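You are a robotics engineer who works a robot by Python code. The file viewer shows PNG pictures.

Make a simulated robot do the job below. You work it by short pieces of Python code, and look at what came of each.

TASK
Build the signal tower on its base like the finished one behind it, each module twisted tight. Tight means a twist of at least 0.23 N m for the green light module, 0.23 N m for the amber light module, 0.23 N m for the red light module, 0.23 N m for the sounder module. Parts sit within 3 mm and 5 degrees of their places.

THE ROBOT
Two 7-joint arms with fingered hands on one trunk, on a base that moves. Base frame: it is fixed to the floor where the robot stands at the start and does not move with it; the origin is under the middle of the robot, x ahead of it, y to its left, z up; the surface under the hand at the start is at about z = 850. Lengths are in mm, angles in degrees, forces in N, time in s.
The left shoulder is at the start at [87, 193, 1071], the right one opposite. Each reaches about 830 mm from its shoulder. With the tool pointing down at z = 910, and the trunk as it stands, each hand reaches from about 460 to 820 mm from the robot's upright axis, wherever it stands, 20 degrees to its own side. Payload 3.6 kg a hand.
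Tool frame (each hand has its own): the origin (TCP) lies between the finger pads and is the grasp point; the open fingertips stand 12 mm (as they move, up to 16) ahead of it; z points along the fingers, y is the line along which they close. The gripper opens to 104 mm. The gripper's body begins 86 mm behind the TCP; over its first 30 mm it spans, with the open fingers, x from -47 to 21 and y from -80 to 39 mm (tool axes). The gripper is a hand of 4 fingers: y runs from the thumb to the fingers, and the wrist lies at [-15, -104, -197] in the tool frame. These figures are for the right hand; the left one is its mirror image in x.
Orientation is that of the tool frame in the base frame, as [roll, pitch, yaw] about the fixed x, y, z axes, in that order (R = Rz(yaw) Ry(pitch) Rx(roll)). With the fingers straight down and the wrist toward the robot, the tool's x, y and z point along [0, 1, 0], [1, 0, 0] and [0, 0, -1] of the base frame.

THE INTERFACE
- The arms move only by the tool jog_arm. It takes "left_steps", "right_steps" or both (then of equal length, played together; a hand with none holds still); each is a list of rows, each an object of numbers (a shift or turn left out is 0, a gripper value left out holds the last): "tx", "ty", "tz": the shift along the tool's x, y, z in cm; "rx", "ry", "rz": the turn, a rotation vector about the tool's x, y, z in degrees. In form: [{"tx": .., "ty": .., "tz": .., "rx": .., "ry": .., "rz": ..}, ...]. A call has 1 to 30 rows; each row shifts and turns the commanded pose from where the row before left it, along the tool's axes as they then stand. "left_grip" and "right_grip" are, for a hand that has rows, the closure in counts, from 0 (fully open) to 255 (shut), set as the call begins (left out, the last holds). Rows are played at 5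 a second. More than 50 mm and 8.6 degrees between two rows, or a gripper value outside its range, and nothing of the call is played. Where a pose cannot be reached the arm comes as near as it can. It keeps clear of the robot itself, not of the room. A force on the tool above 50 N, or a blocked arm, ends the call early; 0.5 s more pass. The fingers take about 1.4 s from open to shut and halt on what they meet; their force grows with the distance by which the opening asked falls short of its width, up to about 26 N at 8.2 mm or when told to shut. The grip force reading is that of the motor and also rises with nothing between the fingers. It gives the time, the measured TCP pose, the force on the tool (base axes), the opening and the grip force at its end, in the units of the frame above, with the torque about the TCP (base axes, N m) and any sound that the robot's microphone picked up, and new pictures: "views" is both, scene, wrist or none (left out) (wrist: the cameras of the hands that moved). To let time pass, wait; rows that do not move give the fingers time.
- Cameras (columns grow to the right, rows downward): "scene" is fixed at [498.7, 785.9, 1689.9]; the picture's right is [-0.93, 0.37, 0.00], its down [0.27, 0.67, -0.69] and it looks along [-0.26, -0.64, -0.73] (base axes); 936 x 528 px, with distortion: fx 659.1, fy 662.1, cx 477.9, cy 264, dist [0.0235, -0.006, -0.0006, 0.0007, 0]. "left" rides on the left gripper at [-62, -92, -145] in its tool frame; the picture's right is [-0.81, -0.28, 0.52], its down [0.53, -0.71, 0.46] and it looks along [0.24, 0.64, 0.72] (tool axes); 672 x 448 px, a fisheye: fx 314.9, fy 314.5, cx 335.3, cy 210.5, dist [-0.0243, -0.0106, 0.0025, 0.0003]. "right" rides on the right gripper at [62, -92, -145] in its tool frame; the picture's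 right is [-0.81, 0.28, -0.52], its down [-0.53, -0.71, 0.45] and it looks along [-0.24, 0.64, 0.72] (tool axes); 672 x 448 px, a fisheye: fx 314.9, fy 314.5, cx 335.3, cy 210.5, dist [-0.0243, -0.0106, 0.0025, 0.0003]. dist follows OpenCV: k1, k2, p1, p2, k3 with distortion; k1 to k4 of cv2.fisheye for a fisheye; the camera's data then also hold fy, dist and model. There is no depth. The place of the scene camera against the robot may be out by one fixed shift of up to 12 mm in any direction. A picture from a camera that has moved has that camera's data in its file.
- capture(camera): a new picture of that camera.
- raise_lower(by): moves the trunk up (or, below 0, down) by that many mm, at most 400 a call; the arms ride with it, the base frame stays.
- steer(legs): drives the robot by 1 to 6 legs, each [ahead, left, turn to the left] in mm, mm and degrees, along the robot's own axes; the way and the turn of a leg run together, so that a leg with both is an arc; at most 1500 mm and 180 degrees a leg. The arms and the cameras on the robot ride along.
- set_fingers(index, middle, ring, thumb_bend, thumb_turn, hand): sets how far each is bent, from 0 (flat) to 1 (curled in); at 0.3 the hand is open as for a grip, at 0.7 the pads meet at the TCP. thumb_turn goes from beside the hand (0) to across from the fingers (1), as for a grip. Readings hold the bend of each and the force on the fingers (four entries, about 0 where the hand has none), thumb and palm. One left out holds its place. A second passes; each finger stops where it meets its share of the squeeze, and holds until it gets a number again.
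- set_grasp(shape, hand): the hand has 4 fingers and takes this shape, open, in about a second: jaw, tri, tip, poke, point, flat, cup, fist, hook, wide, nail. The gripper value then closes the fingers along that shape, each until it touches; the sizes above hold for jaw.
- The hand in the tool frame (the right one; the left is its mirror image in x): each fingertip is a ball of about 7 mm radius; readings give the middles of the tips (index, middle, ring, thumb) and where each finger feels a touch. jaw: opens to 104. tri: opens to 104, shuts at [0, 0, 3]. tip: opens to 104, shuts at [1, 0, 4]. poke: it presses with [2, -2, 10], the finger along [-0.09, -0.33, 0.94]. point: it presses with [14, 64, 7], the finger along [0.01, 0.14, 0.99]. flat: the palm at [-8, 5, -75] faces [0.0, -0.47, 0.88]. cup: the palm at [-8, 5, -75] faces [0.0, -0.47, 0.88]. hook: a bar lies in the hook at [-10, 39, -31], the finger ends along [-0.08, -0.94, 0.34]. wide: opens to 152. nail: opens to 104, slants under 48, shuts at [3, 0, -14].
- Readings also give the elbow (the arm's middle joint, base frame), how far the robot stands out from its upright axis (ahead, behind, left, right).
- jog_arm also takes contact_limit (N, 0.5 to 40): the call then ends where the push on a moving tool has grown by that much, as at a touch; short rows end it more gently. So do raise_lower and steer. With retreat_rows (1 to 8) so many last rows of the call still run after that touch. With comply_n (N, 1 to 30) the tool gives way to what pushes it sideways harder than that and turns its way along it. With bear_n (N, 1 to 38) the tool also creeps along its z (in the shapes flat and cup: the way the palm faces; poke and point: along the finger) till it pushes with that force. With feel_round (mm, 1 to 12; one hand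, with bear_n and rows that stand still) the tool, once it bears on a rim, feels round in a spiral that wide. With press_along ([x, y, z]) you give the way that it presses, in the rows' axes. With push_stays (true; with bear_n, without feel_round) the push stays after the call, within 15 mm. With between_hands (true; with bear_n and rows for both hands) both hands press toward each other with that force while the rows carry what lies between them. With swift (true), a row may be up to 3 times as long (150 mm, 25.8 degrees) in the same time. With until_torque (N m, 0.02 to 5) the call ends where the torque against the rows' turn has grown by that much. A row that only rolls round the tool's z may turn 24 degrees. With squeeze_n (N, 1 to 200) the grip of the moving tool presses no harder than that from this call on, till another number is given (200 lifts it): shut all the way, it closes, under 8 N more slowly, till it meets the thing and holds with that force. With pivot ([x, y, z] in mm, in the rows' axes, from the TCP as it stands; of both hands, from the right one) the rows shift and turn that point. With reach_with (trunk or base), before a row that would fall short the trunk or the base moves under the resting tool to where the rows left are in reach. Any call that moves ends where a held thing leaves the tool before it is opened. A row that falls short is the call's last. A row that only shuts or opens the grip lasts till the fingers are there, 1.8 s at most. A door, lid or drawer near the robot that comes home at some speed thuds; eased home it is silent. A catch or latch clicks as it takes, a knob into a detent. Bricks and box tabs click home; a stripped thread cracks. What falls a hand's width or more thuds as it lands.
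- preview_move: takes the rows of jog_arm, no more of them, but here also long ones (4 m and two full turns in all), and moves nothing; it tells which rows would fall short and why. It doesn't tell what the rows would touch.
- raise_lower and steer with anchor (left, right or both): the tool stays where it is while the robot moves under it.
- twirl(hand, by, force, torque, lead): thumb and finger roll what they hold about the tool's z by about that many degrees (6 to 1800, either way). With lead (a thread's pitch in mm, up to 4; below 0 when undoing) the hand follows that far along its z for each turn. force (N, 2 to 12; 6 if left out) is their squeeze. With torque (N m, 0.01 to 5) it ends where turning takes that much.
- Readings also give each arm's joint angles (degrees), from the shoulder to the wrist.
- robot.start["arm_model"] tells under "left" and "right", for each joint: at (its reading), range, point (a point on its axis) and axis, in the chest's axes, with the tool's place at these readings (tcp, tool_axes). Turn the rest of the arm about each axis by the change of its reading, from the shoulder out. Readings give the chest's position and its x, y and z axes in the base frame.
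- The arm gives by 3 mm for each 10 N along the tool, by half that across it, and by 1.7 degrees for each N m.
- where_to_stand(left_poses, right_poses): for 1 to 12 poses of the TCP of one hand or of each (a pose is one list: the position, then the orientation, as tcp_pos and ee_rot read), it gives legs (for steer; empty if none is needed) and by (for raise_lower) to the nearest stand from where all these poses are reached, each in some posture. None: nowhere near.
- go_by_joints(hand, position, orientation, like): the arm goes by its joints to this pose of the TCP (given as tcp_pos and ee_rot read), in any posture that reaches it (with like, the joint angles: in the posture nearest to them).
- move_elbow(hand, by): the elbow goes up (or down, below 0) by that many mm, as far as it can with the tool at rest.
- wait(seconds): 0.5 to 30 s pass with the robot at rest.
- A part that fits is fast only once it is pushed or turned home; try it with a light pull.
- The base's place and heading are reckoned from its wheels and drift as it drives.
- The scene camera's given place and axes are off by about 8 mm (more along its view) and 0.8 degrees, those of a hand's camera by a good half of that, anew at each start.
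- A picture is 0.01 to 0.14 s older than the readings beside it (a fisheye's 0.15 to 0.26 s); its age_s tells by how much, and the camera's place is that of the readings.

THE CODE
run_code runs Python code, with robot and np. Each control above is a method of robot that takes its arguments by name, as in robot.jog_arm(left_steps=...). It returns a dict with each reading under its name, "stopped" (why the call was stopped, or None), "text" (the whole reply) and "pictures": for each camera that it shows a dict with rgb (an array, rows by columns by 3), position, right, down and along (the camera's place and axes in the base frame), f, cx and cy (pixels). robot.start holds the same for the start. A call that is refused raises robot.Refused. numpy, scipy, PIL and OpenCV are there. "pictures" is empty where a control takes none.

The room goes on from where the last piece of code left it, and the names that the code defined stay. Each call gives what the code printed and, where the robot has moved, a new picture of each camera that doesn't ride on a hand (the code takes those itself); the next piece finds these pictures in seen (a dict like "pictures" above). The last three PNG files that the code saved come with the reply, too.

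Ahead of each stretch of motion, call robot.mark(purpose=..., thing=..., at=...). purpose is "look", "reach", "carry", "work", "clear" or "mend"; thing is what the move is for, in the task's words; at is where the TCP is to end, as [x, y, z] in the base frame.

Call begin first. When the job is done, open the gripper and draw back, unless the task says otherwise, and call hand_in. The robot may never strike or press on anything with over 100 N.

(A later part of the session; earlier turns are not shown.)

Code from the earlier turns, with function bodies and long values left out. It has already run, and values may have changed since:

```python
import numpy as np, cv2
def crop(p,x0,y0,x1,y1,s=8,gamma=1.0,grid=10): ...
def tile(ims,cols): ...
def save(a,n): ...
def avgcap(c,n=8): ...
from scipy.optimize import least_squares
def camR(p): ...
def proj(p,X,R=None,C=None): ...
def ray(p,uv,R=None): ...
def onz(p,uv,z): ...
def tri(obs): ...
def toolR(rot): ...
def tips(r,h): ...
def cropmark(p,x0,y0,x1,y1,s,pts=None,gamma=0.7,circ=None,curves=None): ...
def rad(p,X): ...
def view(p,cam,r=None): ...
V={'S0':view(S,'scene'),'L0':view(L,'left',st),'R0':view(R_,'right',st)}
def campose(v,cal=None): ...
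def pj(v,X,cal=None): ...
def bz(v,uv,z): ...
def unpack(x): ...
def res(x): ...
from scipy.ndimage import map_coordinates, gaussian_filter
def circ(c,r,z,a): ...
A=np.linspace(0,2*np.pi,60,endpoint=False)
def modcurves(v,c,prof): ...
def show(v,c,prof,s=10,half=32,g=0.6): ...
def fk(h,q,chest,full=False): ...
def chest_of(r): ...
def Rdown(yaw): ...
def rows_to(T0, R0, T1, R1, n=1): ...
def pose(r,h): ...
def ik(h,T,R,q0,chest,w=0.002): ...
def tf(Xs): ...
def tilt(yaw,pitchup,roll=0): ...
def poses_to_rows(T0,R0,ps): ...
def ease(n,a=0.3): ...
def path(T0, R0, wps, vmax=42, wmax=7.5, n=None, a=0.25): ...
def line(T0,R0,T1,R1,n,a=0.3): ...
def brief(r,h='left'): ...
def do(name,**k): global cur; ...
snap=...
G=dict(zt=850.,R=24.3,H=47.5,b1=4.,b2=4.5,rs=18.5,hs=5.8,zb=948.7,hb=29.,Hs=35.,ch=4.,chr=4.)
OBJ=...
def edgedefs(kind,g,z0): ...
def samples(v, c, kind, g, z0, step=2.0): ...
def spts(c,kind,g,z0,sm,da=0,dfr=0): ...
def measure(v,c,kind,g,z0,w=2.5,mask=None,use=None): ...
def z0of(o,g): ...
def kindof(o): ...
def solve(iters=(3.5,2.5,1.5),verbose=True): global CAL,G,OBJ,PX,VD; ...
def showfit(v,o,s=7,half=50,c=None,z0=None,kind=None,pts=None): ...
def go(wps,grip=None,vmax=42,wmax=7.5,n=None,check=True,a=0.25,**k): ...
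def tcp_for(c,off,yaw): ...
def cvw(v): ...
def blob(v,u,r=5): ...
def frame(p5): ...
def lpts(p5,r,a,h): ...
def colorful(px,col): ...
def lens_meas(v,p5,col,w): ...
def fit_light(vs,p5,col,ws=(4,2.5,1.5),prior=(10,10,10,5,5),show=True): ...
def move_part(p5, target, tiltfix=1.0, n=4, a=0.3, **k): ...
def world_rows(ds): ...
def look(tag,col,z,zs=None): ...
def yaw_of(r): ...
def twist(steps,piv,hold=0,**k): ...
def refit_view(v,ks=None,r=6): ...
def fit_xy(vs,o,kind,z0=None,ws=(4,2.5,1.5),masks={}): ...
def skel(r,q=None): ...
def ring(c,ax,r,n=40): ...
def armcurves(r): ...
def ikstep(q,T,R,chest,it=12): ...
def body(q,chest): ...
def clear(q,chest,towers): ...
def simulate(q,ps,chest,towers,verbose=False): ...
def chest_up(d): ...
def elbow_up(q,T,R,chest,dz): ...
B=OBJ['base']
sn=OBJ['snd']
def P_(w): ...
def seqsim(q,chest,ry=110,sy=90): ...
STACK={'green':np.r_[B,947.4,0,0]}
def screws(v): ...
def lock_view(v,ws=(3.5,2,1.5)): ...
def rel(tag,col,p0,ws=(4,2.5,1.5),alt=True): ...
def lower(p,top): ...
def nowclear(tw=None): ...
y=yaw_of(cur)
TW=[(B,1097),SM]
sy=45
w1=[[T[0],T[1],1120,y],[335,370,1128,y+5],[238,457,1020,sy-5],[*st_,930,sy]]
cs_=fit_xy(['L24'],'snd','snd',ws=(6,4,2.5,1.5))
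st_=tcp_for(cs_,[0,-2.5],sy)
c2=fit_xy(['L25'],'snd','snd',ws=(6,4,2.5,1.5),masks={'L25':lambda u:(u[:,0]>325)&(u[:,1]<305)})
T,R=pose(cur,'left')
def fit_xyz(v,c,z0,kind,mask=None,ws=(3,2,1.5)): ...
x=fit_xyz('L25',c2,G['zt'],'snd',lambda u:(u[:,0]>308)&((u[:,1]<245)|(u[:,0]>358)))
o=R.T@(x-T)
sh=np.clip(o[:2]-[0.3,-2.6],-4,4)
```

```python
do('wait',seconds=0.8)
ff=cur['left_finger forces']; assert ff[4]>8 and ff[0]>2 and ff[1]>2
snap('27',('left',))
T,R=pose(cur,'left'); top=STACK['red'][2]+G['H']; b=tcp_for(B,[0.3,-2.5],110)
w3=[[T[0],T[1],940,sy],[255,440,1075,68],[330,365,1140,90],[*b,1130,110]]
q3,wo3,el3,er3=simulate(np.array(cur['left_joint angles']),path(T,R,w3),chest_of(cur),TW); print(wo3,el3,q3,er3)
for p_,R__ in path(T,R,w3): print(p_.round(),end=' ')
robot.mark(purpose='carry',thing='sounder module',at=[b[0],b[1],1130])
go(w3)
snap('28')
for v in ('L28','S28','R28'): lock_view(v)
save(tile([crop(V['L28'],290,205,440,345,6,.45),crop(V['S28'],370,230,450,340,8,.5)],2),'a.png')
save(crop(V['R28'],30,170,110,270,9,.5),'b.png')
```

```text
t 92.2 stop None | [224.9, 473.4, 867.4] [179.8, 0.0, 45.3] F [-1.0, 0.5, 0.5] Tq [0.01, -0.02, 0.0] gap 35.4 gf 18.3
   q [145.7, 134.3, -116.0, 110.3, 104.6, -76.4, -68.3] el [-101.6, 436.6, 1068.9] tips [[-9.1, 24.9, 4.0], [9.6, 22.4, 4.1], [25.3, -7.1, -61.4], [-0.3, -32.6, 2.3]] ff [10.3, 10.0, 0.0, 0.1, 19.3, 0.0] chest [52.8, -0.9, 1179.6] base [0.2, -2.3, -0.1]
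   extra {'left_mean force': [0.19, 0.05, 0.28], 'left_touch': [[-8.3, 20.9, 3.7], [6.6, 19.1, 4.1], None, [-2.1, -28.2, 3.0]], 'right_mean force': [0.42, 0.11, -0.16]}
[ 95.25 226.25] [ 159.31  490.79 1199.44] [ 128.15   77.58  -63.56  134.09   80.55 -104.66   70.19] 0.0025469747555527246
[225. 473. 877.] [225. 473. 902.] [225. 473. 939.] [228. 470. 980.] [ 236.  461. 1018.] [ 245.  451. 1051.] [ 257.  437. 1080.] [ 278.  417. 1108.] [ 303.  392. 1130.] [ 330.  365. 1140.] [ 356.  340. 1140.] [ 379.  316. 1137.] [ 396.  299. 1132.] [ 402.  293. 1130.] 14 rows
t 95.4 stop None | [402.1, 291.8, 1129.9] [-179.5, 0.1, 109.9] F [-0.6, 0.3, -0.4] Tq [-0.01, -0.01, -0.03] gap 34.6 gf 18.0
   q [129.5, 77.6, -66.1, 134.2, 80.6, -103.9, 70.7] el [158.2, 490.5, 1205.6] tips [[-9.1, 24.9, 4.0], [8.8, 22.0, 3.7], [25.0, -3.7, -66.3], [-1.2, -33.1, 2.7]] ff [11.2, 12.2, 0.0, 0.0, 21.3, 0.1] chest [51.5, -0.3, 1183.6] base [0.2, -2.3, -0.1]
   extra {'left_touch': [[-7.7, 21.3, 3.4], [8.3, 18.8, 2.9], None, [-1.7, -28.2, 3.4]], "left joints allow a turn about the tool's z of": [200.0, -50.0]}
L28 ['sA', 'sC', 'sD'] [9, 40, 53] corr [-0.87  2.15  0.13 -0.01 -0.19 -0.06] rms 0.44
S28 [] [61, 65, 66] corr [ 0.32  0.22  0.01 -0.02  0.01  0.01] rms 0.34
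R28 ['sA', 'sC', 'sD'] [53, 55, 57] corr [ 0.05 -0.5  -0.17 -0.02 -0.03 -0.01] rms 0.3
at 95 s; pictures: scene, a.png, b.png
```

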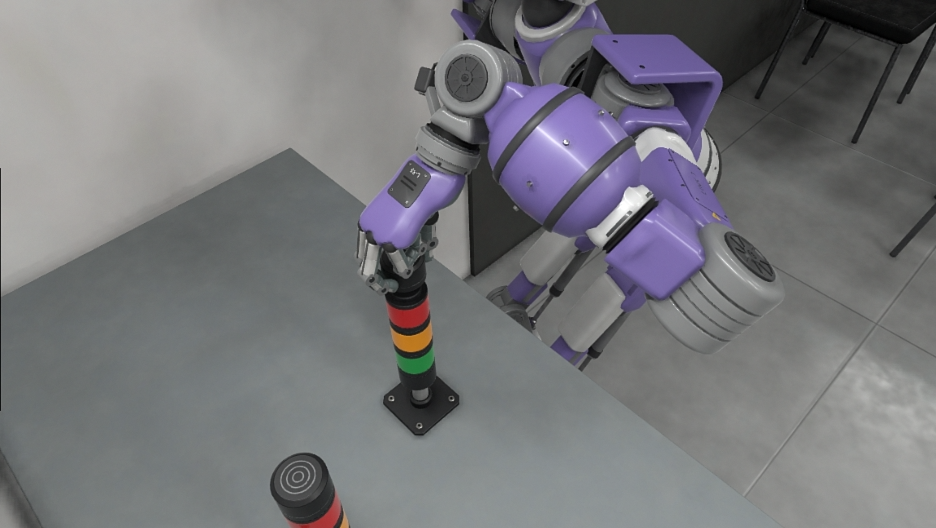

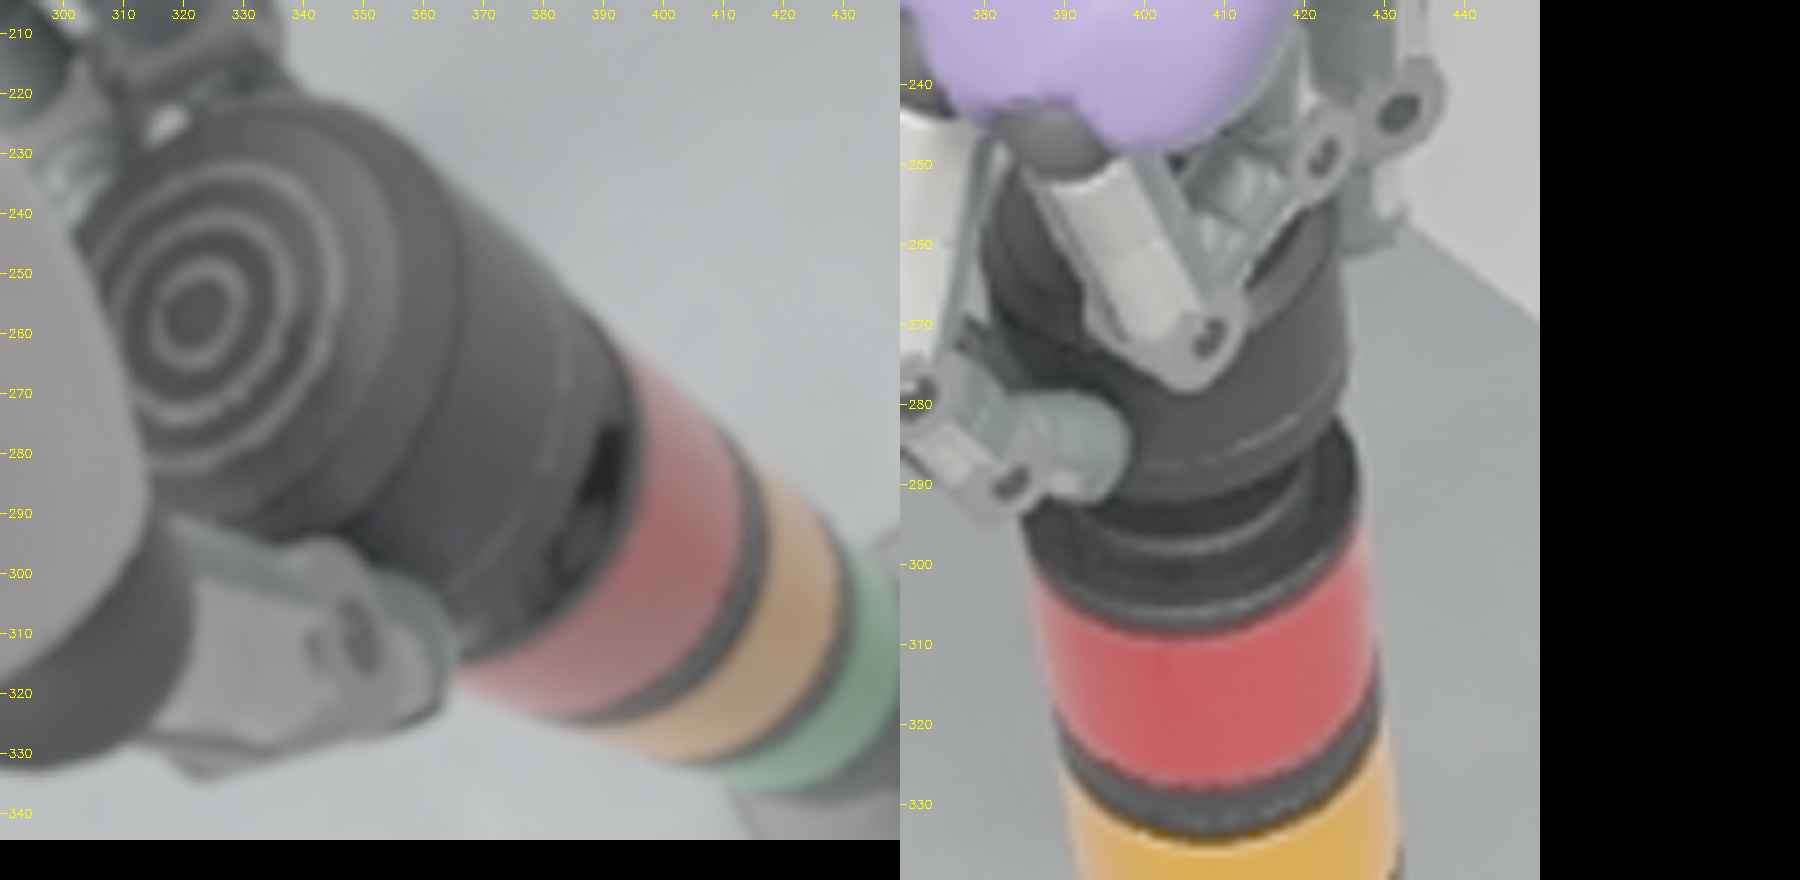

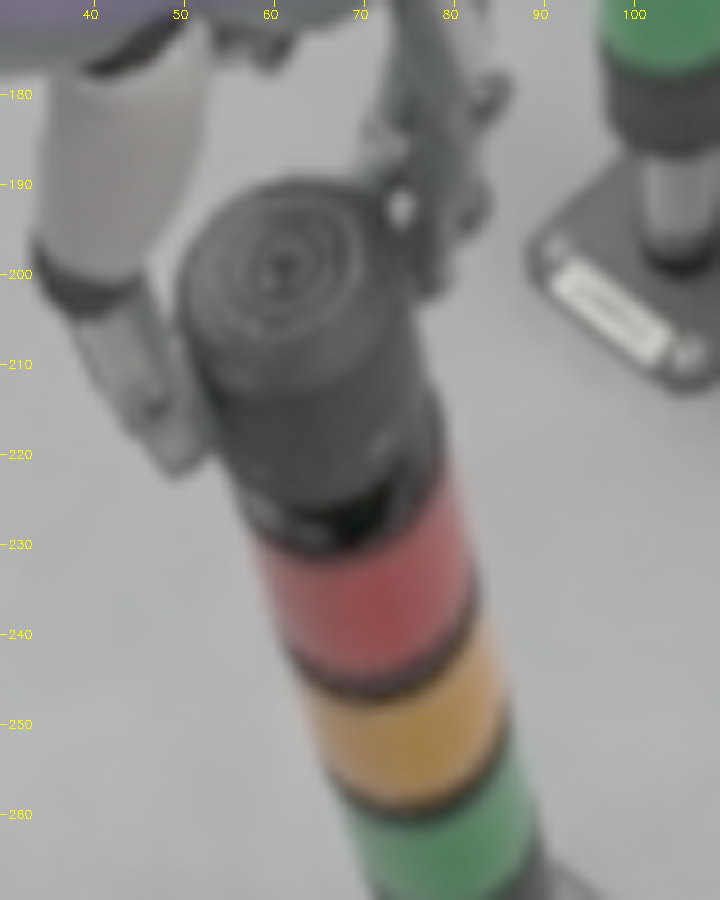

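```python
def sampler(v):
    vv=V[v]; img=vv.get('sm')
    if img is None: img=vv['sm']=gaussian_filter(vv['rgbf'],(0.5,0.5,0))
    g=img.mean(2); return lambda Q:map_coordinates(g,[Q[...,1],Q[...,0]],order=3,mode='nearest',prefilter=False)
SG=dict(Hs=34.9,r=[4.9,9.85,14.8],ch=4.)
def snd_meas(v,p5,w,feat,mask=None):
    vv=V[v]; cv=cvw(v); C=campose(vv,cv)[1]; o,Rm=frame(p5); Cl=Rm.T@(C-o); ph=np.arctan2(Cl[1],Cl[0]); R=G['R']; al=np.arccos(R/np.hypot(*Cl[:2])); sp=sampler(v); out=[]
    s=np.arange(-w-.5,w+.51,.125); ss=s[4:-4]
    def run(r,a,h,mode,tag,dt=(.01,0),thr=6,cond=None):
        h=h+0*a; u=pj(vv,lpts(p5,r,a,h),cv); t=pj(vv,lpts(p5,r,a+dt[0],h+dt[1]),cv)-u; t/=np.linalg.norm(t,axis=1)[:,None]
        n=np.c_[t[:,1],-t[:,0]]; n*=np.sign(((pj(vv,lpts(p5,r+1,a,h),cv)-u)*n).sum(1))[:,None]
        val=sp(u[:,None]+n[:,None]*s[None,:,None])
        sc={'up':val[:,8:]-val[:,:-8],'down':val[:,:-8]-val[:,8:],'ridge':val[:,4:-4]-val.min(1)[:,None]}[mode]
        i=sc.argmax(1); e=u+n*ss[i][:,None]; ok=(i>0)&(i<len(ss)-1)&(sc.max(1)>thr)
        if cond is not None: ok&=cond(e,n)
        if mask is not None: ok&=mask(e)
        out.extend([(a[k],h[k],*e[k],*n[k],r,tag) for k in np.where(ok)[0]])
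    bgok=lambda e,n:(sp(e+2.5*n)>85)&(np.abs(sp(e+2.5*n)-sp(e+4*n))<8)&(sp(e-2*n)<80)
    if 'ring' in feat:
        for j,r in enumerate(SG['r']): run(r,np.linspace(0,2*np.pi,12*(j+1),endpoint=False),SG['Hs'],'ridge',j,thr=3,cond=lambda e,n:np.maximum(sp(e+2.5*n),sp(e-2.5*n))<sp(e)) 
    if 'far' in feat: run(R,ph+np.pi+np.linspace(-1,1,30)*(np.pi-al),SG['Hs']-SG['ch'],'up',3,thr=10,cond=bgok)
    if 'side' in feat:
        for sg in(-1,1): run(R,np.full(8,ph+sg*al),np.linspace(2,SG['Hs']-SG['ch']-2,8),'up',4,dt=(0,1),thr=10,cond=bgok)
    if 'botup' in feat: run(R,ph+np.linspace(-1,1,30)*(al-.1),0,'up',5,thr=8,cond=lambda e,n:sp(e+2.5*n)>60)
    if 'botdn' in feat: run(R,ph+np.linspace(-1,1,24)*.9,0,'down',6,thr=4,cond=lambda e,n:sp(e+1.5*n)<30)
    return np.array(out).reshape(-1,8)
def fit_snd(spec,p5,ws=(3,2,1.5),prior=(10,10,10,3,3),geom=False,show=True):
    p0=np.array(p5,float); p=p0.copy()
    for w in ws:
        Ms={v:snd_meas(v,p,w,ft,mk) for v,(ft,mk) in spec.items()}
        def f(x):
            r=[(x[:5]-p0)/prior]
            for v,m in Ms.items():
                if not len(m): continue
                rr,hh=m[:,6].copy(),m[:,1].copy()
                if geom: k=m[:,7]<3; rr[k]+=x[5:8][m[k,7].astype(int)]; hh[k]+=x[8]; hh[m[:,7]==3]+=x[9]
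                e=((pj(V[v],lpts(x[:5],rr,m[:,0],hh),cvw(v))-m[:,2:4])*m[:,4:6]).sum(1)/.4; r.append(np.sign(e)*np.sqrt(2*(np.sqrt(1+e*e)-1))*.7)
            if geom: r.append(x[5:]/2)
            return np.concatenate(r)
        s=least_squares(f,np.r_[p,np.zeros(5)] if geom else p); p=s.x[:5]
        if geom: SG['r']=list(np.array(SG['r'])+s.x[5:8]); SG['Hs']+=s.x[8]; SG['ch']+=s.x[8]-s.x[9]
    sd=np.sqrt(np.diag(np.linalg.inv(s.jac.T@s.jac)))
    print('bottom',p[:3],'tilt',p[3:],'sd',sd,{v:np.bincount(m[:,7].astype(int)).tolist() for v,m in Ms.items()},'rms',np.sqrt(np.mean(s.fun**2)).round(2),SG if geom else '')
    if show:
        ims=[]
        for v,m in Ms.items():
            cur_=[pj(V[v],lpts(p,r,A,h),cvw(v)) for r,h in((G['R'],0),(G['R'],SG['Hs']-SG['ch']),(SG['r'][2],SG['Hs']))]; u=np.vstack(cur_); c=u.mean(0).astype(int); hf=int(np.ptp(u,axis=0).max()/2+12)
            ims.append(cropmark(V[v],max(c[0]-hf,0),max(c[1]-hf,0),c[0]+hf,c[1]+hf,max(1,620//(2*hf)),pts=m[:,2:4],gamma=.55,curves=cur_))
        save(tile(ims,3),'f.png')
    return p
fit_snd({'L24':(('ring','far','side','botup'),None)},[222.6,474.9,848,0,0],ws=(2,2,1.5),prior=(10,10,10,.1,.1),geom=True,show=False)
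T,R=pose(cur,'left')
X_=tri([(dict(V[v],position=campose(V[v],cvw(v))[1],right=campose(V[v],cvw(v))[0][:,0],down=campose(V[v],cvw(v))[0][:,1],along=campose(V[v],cvw(v))[0][:,2]),u) for v,u in(('L28',(321.5,256.5)),('R28',(61.3,198.8)))]); print(X_)
spec=lambda t:{'L'+t:(('ring','far','side','botdn'),None),'S'+t:(('far','side','botdn'),None),'R'+t:(('far','side','botdn'),None)}
ps_=fit_snd(spec('28'),[*(X_[0]-[0,0,SG['Hs']]),0,0],ws=(2.5,2,1.5))
print('=> offset',ps_[:2]-B,'gap',ps_[2]-top,'in tool',R.T@(ps_[:3]-T))
```

```text
bottom [222.28 475.07 849.14] tilt [ 0.01 -0.01] sd [0.78 0.15 1.93 0.1  0.1  0.14 0.11 0.12 0.72 0.94] {'L24': [12, 24, 36, 21, 3, 20]} rms 0.18 {'Hs': np.float64(34.99180566551479), 'r': [np.float64(4.478963117566841), np.float64(9.512513768250583), np.float64(14.541735160662352)], 'ch': np.float64(4.708135682027675)}
(array([ 397.54,  289.87, 1146.39]), [array([0.7, 0.3]), array([ 0. , -0.3])])
bottom [ 396.71  288.74 1112.02] tilt [-1.04  0.82] sd [0.22 0.16 0.17 0.29 0.35] {'L28': [12, 19, 27, 6, 8, 0, 5], 'S28': [0, 0, 0, 2, 2, 0, 19], 'R28': [0, 0, 0, 10, 4, 0, 13]} rms 0.54 
=> offset [-3.05 -4.09] gap 20.84904980461397 in tool [-1.01 -5.96 17.93]
at 95 s; pictures: f.png
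```

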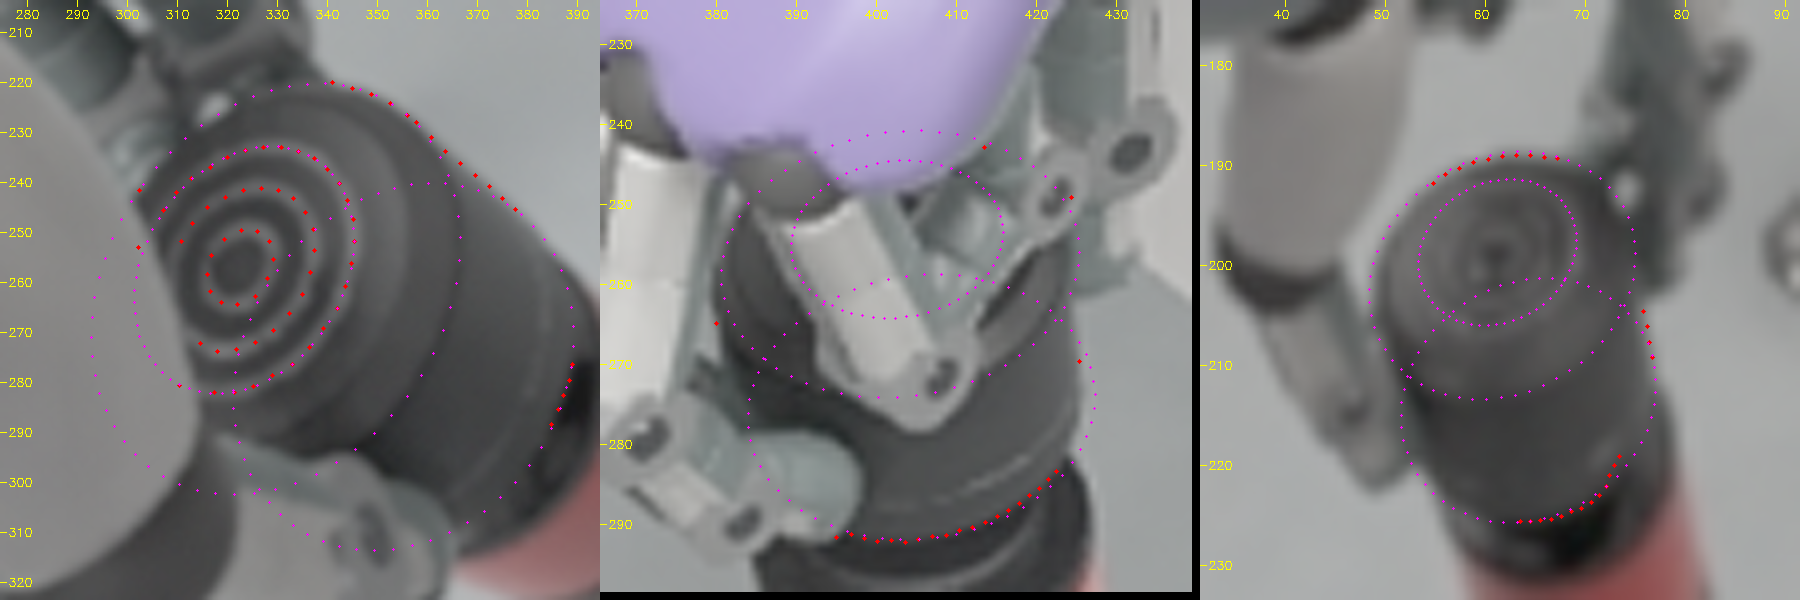

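```python
ps0=np.array([397.2,289.2,1111.5,-0.4,0.3])
do('jog_arm',left_steps=move_part(ps0,[*B,top+9.5],n=4))
snap('29')
for v in ('L29','S29','R29'): lock_view(v)
ps_=fit_snd(spec('29'),[*B,top+9.5,0,0],ws=(3,2,1.5),prior=(10,10,10,.7,.7))
T,R=pose(cur,'left'); print('=> offset',ps_[:2]-B,'gap',ps_[2]-top,'in tool',R.T@(ps_[:3]-T))
save(tile([crop(V['L29'],330,215,420,325,8,.45),crop(V['S29'],372,245,438,325,11,.5)],2),'a.png')
save(crop(V['R29'],40,180,100,250,13,.5),'b.png')
```

```text
t 96.7 stop None | [404.7, 297.4, 1119.7] [179.9, -0.2, 109.8] F [-0.6, 0.4, -0.9] Tq [-0.01, -0.01, 0.0] gap 37.0 gf 18.1
   q [128.0, 78.8, -66.9, 134.8, 78.6, -102.1, 70.1] el [153.5, 490.7, 1198.3] tips [[-9.1, 24.9, 4.0], [8.8, 22.0, 3.7], [25.0, -3.7, -66.3], [-1.2, -33.1, 2.7]] ff [10.2, 10.2, 0.0, 0.1, 18.0, 0.1] chest [51.4, -0.3, 1183.6] base [0.2, -2.3, -0.1]
   extra {'left_touch': [[-7.9, 21.6, 3.5], [7.3, 17.1, 3.2], None, [-2.4, -28.7, 3.5]], "left joints allow a turn about the tool's z of": [220.0, -60.0]}
L29 ['sA', 'sC', 'sD'] [10, 36, 49] corr [-0.56  1.05  0.4   0.07 -0.18 -0.13] rms 0.41
S29 [] [61, 64, 63] corr [ 0.3   0.24  0.01 -0.02  0.01  0.01] rms 0.33
R29 ['sA', 'sC', 'sD'] [53, 53, 55] corr [ 0.08 -0.63 -0.22 -0.03 -0.05  0.02] rms 0.3
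bottom [ 400.54  292.4  1101.18] tilt [-0.46  0.2 ] sd [0.16 0.13 0.15 0.25 0.26] {'L29': [12, 19, 27, 6, 8, 0, 15], 'S29': [0, 0, 0, 0, 6, 0, 19], 'R29': [0, 0, 0, 10, 4, 0, 11]} rms 0.38 
=> offset [ 0.79 -0.43] gap 10.008532331726656 in tool [-3.36 -5.63 18.5 ]
at 97 s; pictures: scene, f.png, a.png, b.png
```

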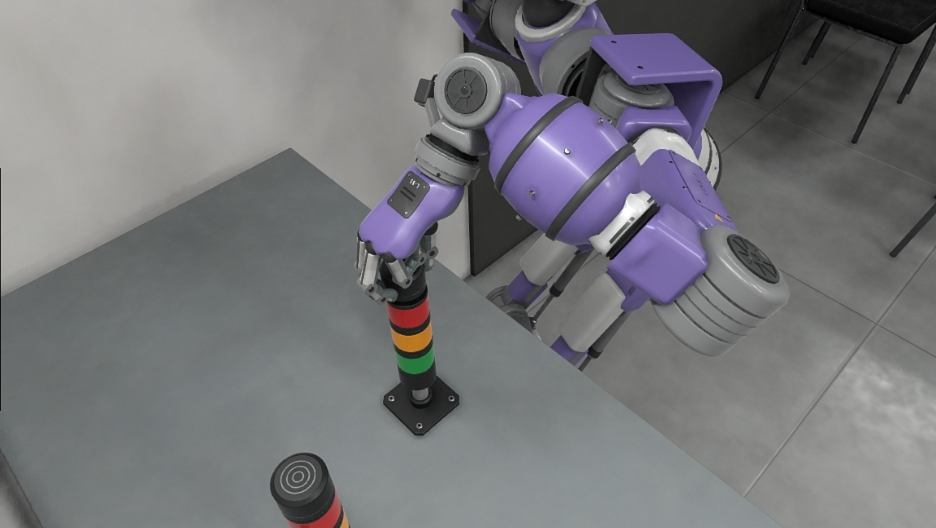

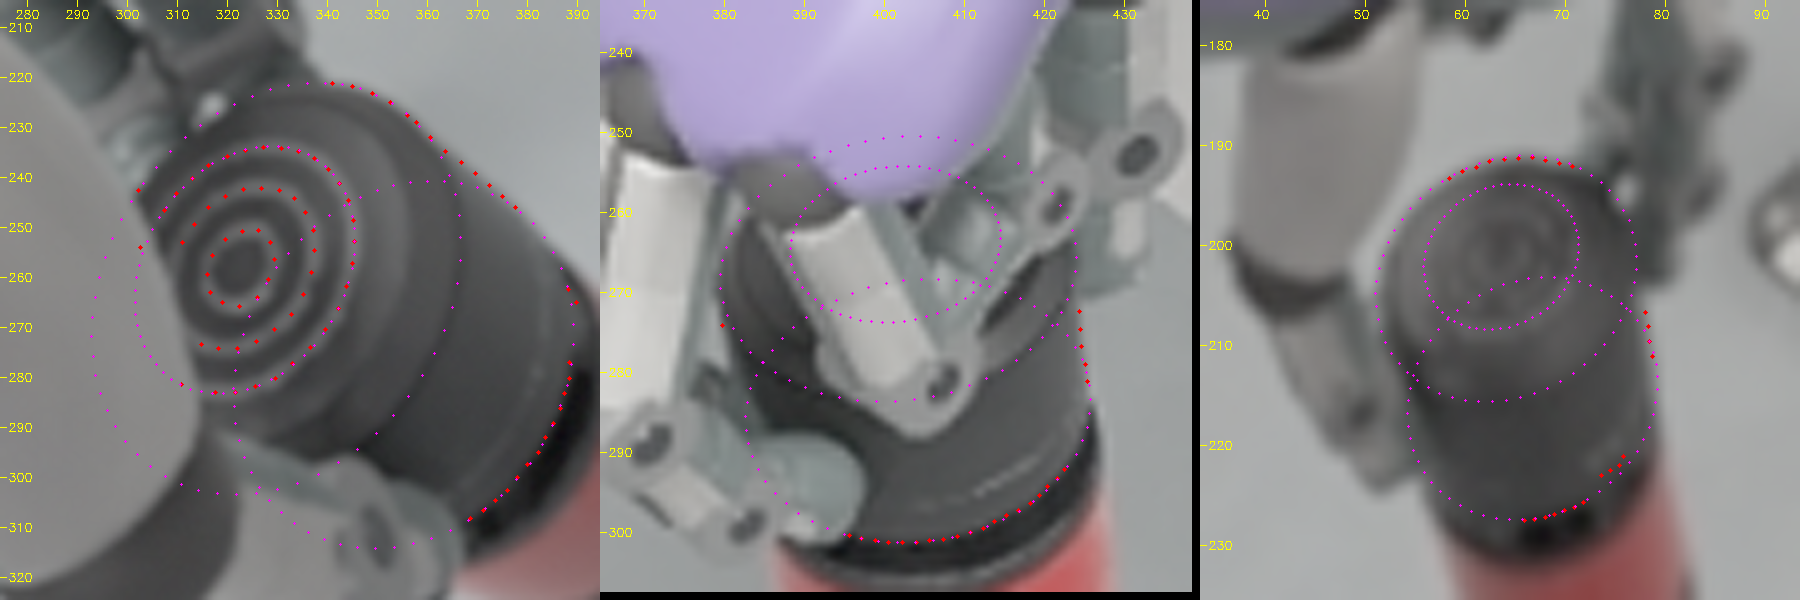

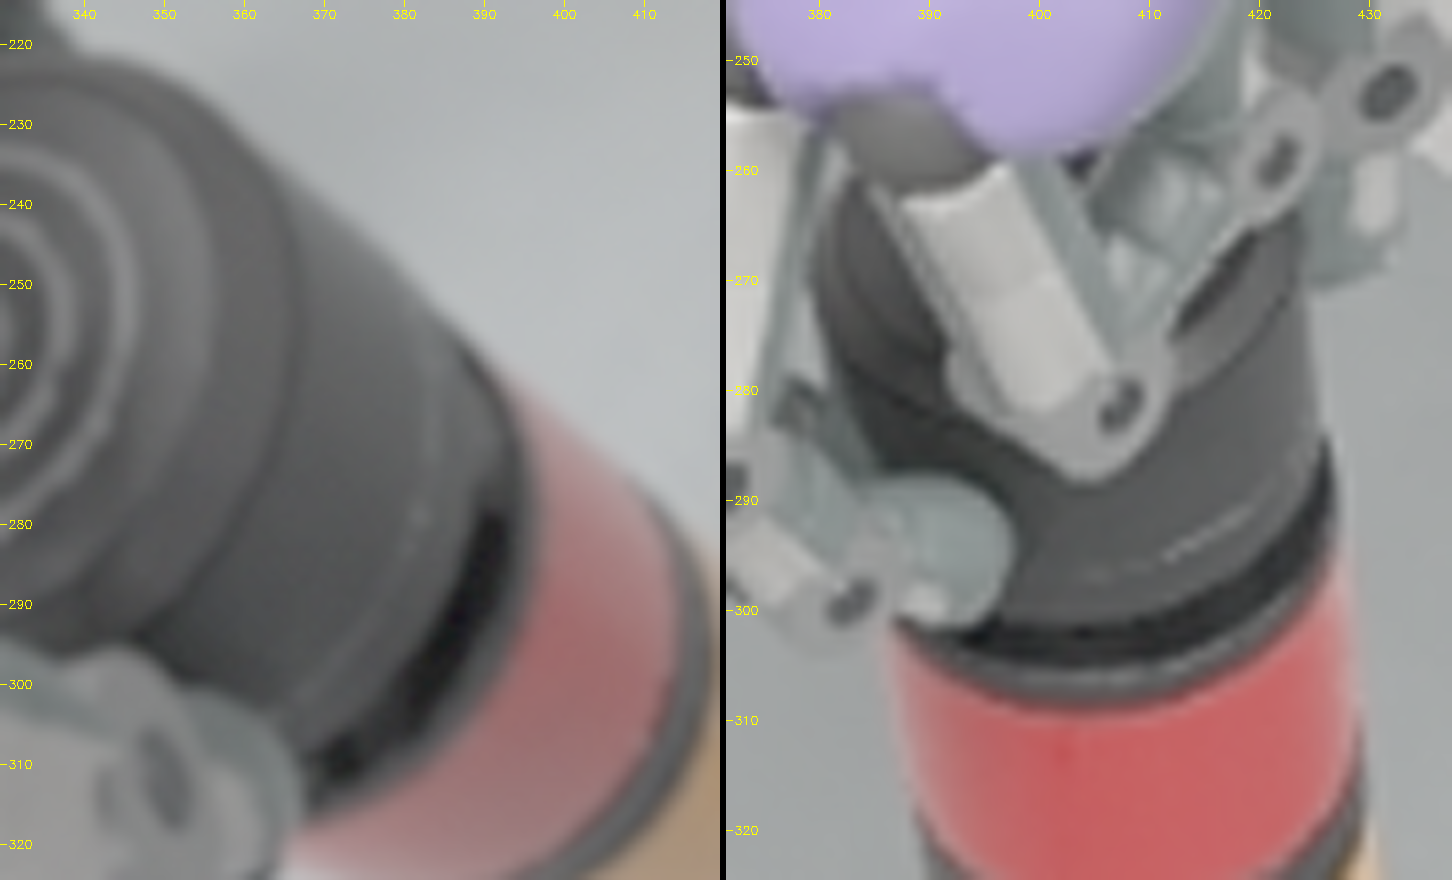

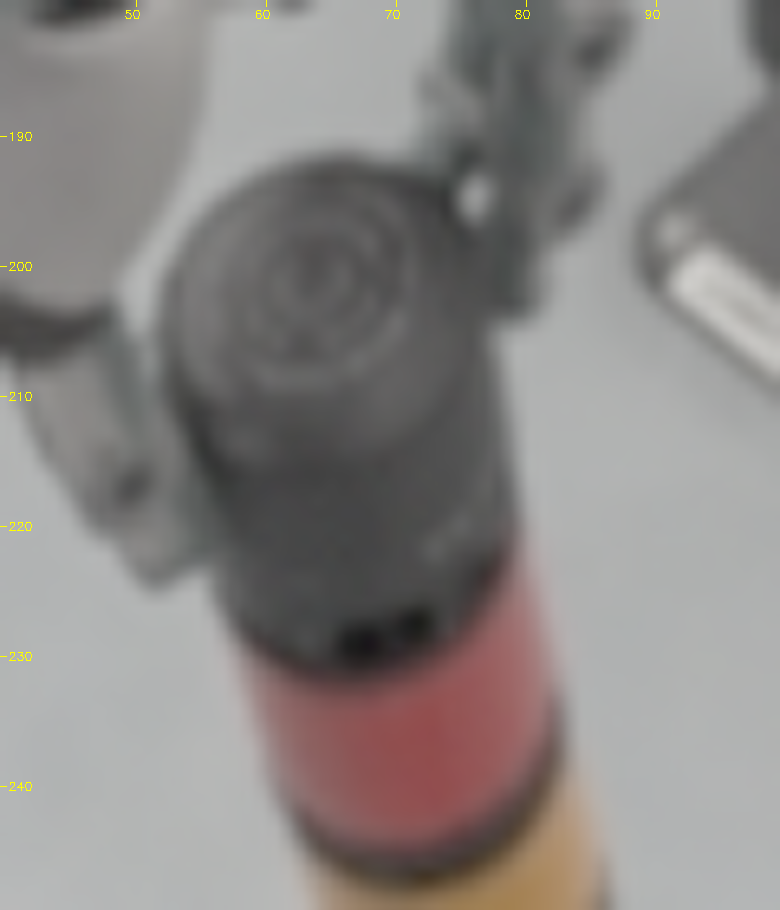

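```python
p_=ps_.copy(); p_[:2]=B+[0.55,-0.3]
robot.mark(purpose='carry',thing='sounder module',at=[404,297,1111])
lower(p_,top)
snap('30')
for v in ('L30','S30','R30'): lock_view(v)
spec2=lambda t:{'L'+t:(('ring','far','side'),None),'S'+t:(('far','side'),None),'R'+t:(('far','side'),None)}
ps_=fit_snd(spec2('30'),[*B,top+2,0,0],ws=(3,2,1.5),prior=(10,10,10,.7,.7))
T,R=pose(cur,'left'); print('=> offset',ps_[:2]-B,'gap',ps_[2]-top,'in tool',R.T@(ps_[:3]-T))
save(tile([crop(V['L30'],330,215,420,325,8,.45),crop(V['S30'],372,245,438,325,11,.5)],2),'a.png')
```

```text
t 99.2 stop stopped in row 10 (left hand): the force on the tool changed by as much as was asked; the commanded pose now lies on the row's line, as far along as the tool got | [404.7, 296.7, 1112.3] [180.0, -0.3, 110.1] F [-0.7, 0.2, 0.1] Tq [0.01, -0.04, 0.0] gap 33.8 gf 25.9
   q [126.7, 79.5, -67.2, 135.7, 77.5, -101.0, 70.5] el [149.2, 494.5, 1197.8] tips [[-9.3, 22.9, 4.1], [7.9, 22.2, 3.5], [25.0, -3.7, -66.3], [-0.2, -32.6, 2.2]] ff [13.1, 14.7, 0.0, 0.0, 25.7, 0.0] chest [51.1, -0.4, 1183.6] base [0.2, -2.3, -0.1]
   extra {'left_touch': [[-7.1, 20.3, 4.4], [5.9, 18.3, 2.8], None, [-1.7, -28.5, 3.1]], "left joints allow a turn about the tool's z of": [230.0, -110.0], 'stopped in row 10 (left hand)': "the force on the tool changed by as much as was asked; the commanded pose now lies on the row's line, as far along as the tool got"}
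L30 ['sA', 'sC', 'sD'] [11, 44, 53] corr [ 0.67  0.88  0.68  0.14 -0.07 -0.05] rms 0.43
S30 [] [61, 64, 61] corr [ 0.35  0.16 -0.01 -0.02  0.02  0.01] rms 0.36
R30 ['sA', 'sC', 'sD'] [54, 55, 54] corr [ 0.03 -0.67 -0.25 -0.02 -0.03  0.02] rms 0.32
bottom [ 399.9   292.86 1092.67] tilt [-0.15  0.13] sd [0.35 0.35 0.45 0.33 0.34] {'L30': [12, 19, 27, 5, 8], 'S30': [0, 0, 0, 0, 5], 'R30': [0, 0, 0, 10, 4]} rms 0.34 
=> offset [0.14 0.03] gap 1.4964341623738164 in tool [-2.06 -5.83 19.62]
at 99 s; pictures: scene, f.png, a.png
```

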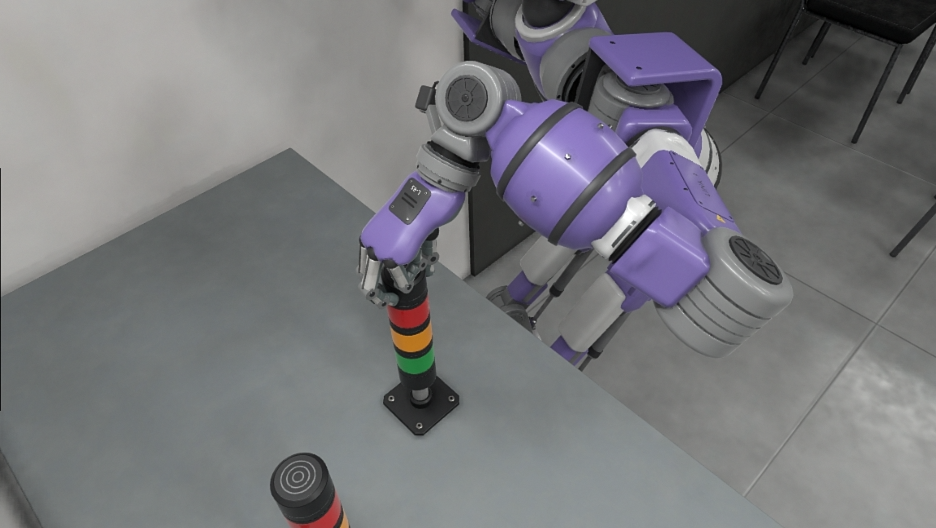

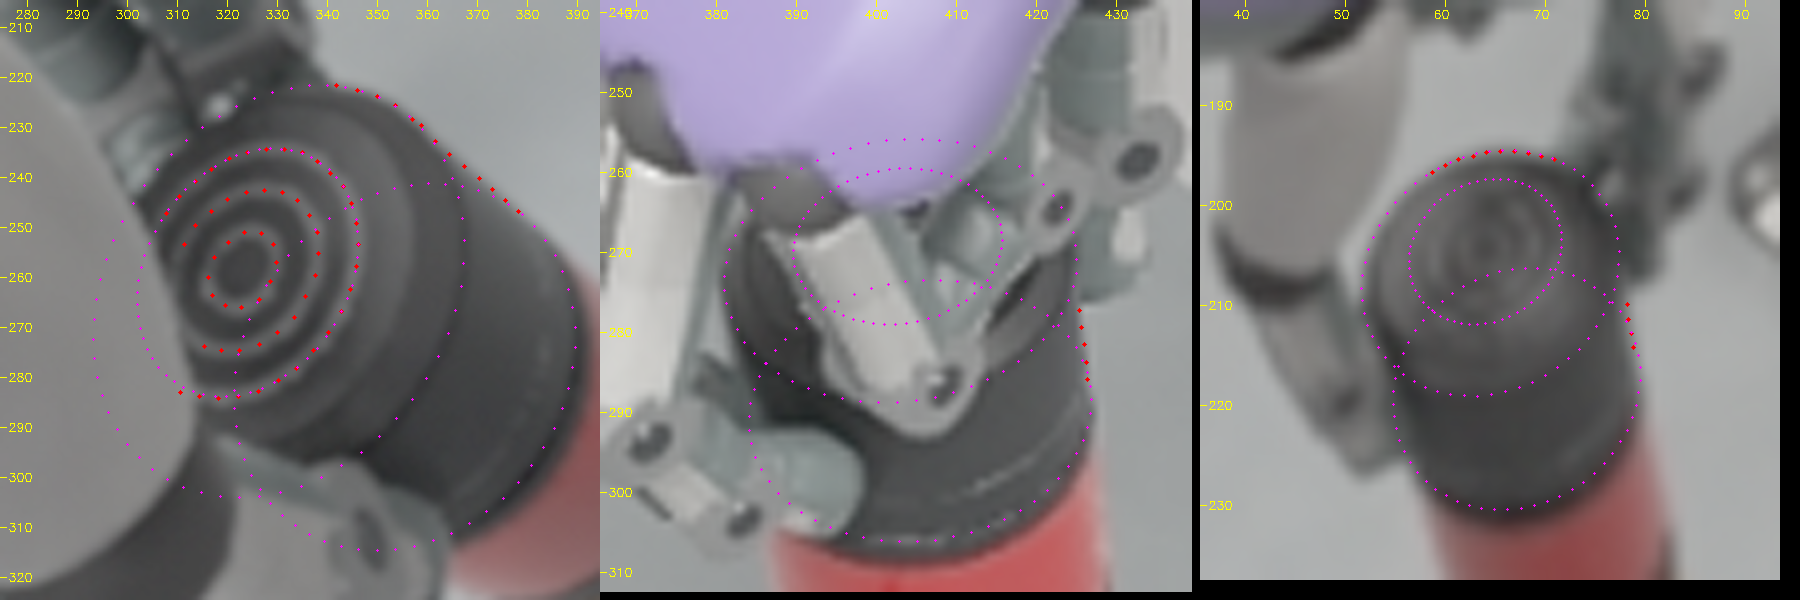

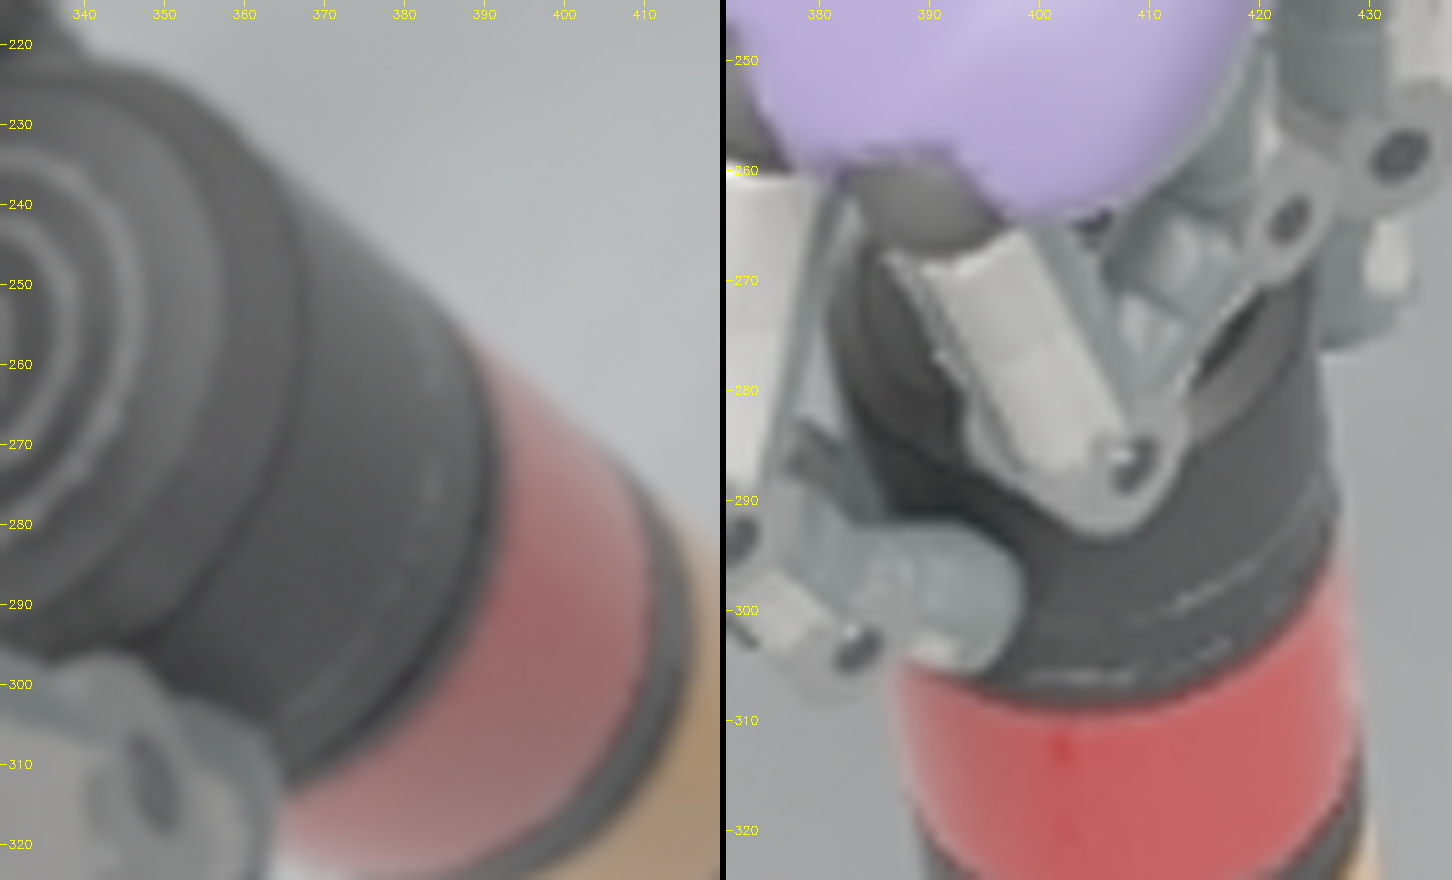

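```python
robot.mark(purpose='work',thing='sounder module',at=list(cur['left_tcp_pos']))
piv=[-2,-4.6,3.5]
r=twist([2,3]+[4.6]*16+[3.5,2.5,2]+[1.3]*9,piv,bear_n=4,until_torque=0.40)
snap('31')
for v in ('L31','S31','R31'): lock_view(v)
ps_=fit_snd(spec2('31'),[*B,top+1,0,0],ws=(3,2,1.5),prior=(10,10,10,.7,.7))
print('=> offset',ps_[:2]-B,'gap',ps_[2]-top)
```

```text
t 106.3 stop stopped in row 29 (left hand): the torque grew by the amount asked; the commanded pose is now the measured one | [407.9, 290.3, 1110.8] [-179.9, -0.5, 15.6] F [2.8, -1.2, 1.0] Tq [-0.04, -0.03, 0.39] gap 34.1 gf 25.6
   q [115.9, 79.8, -62.4, 107.3, 122.8, -86.8, -40.5] el [148.7, 497.1, 1183.7] tips [[-9.3, 25.2, 3.5], [9.2, 20.0, 3.4], [25.0, -3.7, -66.3], [-1.8, -33.1, 2.7]] ff [14.4, 18.4, 0.0, 0.0, 25.0, 0.1] chest [51.7, -0.5, 1183.5] base [0.2, -2.3, -0.1]
   extra {'left_touch': [[-7.6, 21.1, 3.9], [7.0, 17.9, 3.5], None, [-2.3, -27.5, 4.0]], "left joints allow a turn about the tool's z of": [130.0, -200.0], 'stopped in row 29 (left hand)': 'the torque grew by the amount asked; the commanded pose is now the measured one'}
turned 94.5 dz -1.5 axis torque 0.397
L31 ['sB', 'sC', 'sD'] [52, 55, 56] corr [ 2.9  -0.21 -1.3   0.19  0.03 -0.03] rms 0.42
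S31 [] [63, 64, 63] corr [ 0.2   0.2  -0.03 -0.02  0.01  0.  ] rms 0.35
R31 ['sA', 'sC', 'sD'] [53, 56, 55] corr [ 0.08 -1.19 -0.78 -0.01 -0.06 -0.04] rms 0.46
bottom [ 399.89  292.84 1091.11] tilt [ 0.3  -0.09] sd [0.18 0.26 0.26 0.36 0.32] {'L31': [12, 20, 26, 6, 8], 'S31': [0, 0, 0, 0, 8], 'R31': [0, 0, 0, 9, 8]} rms 0.36 
=> offset [0.13 0.01] gap -0.06230705988537011
at 106 s; pictures: scene, f.png
```

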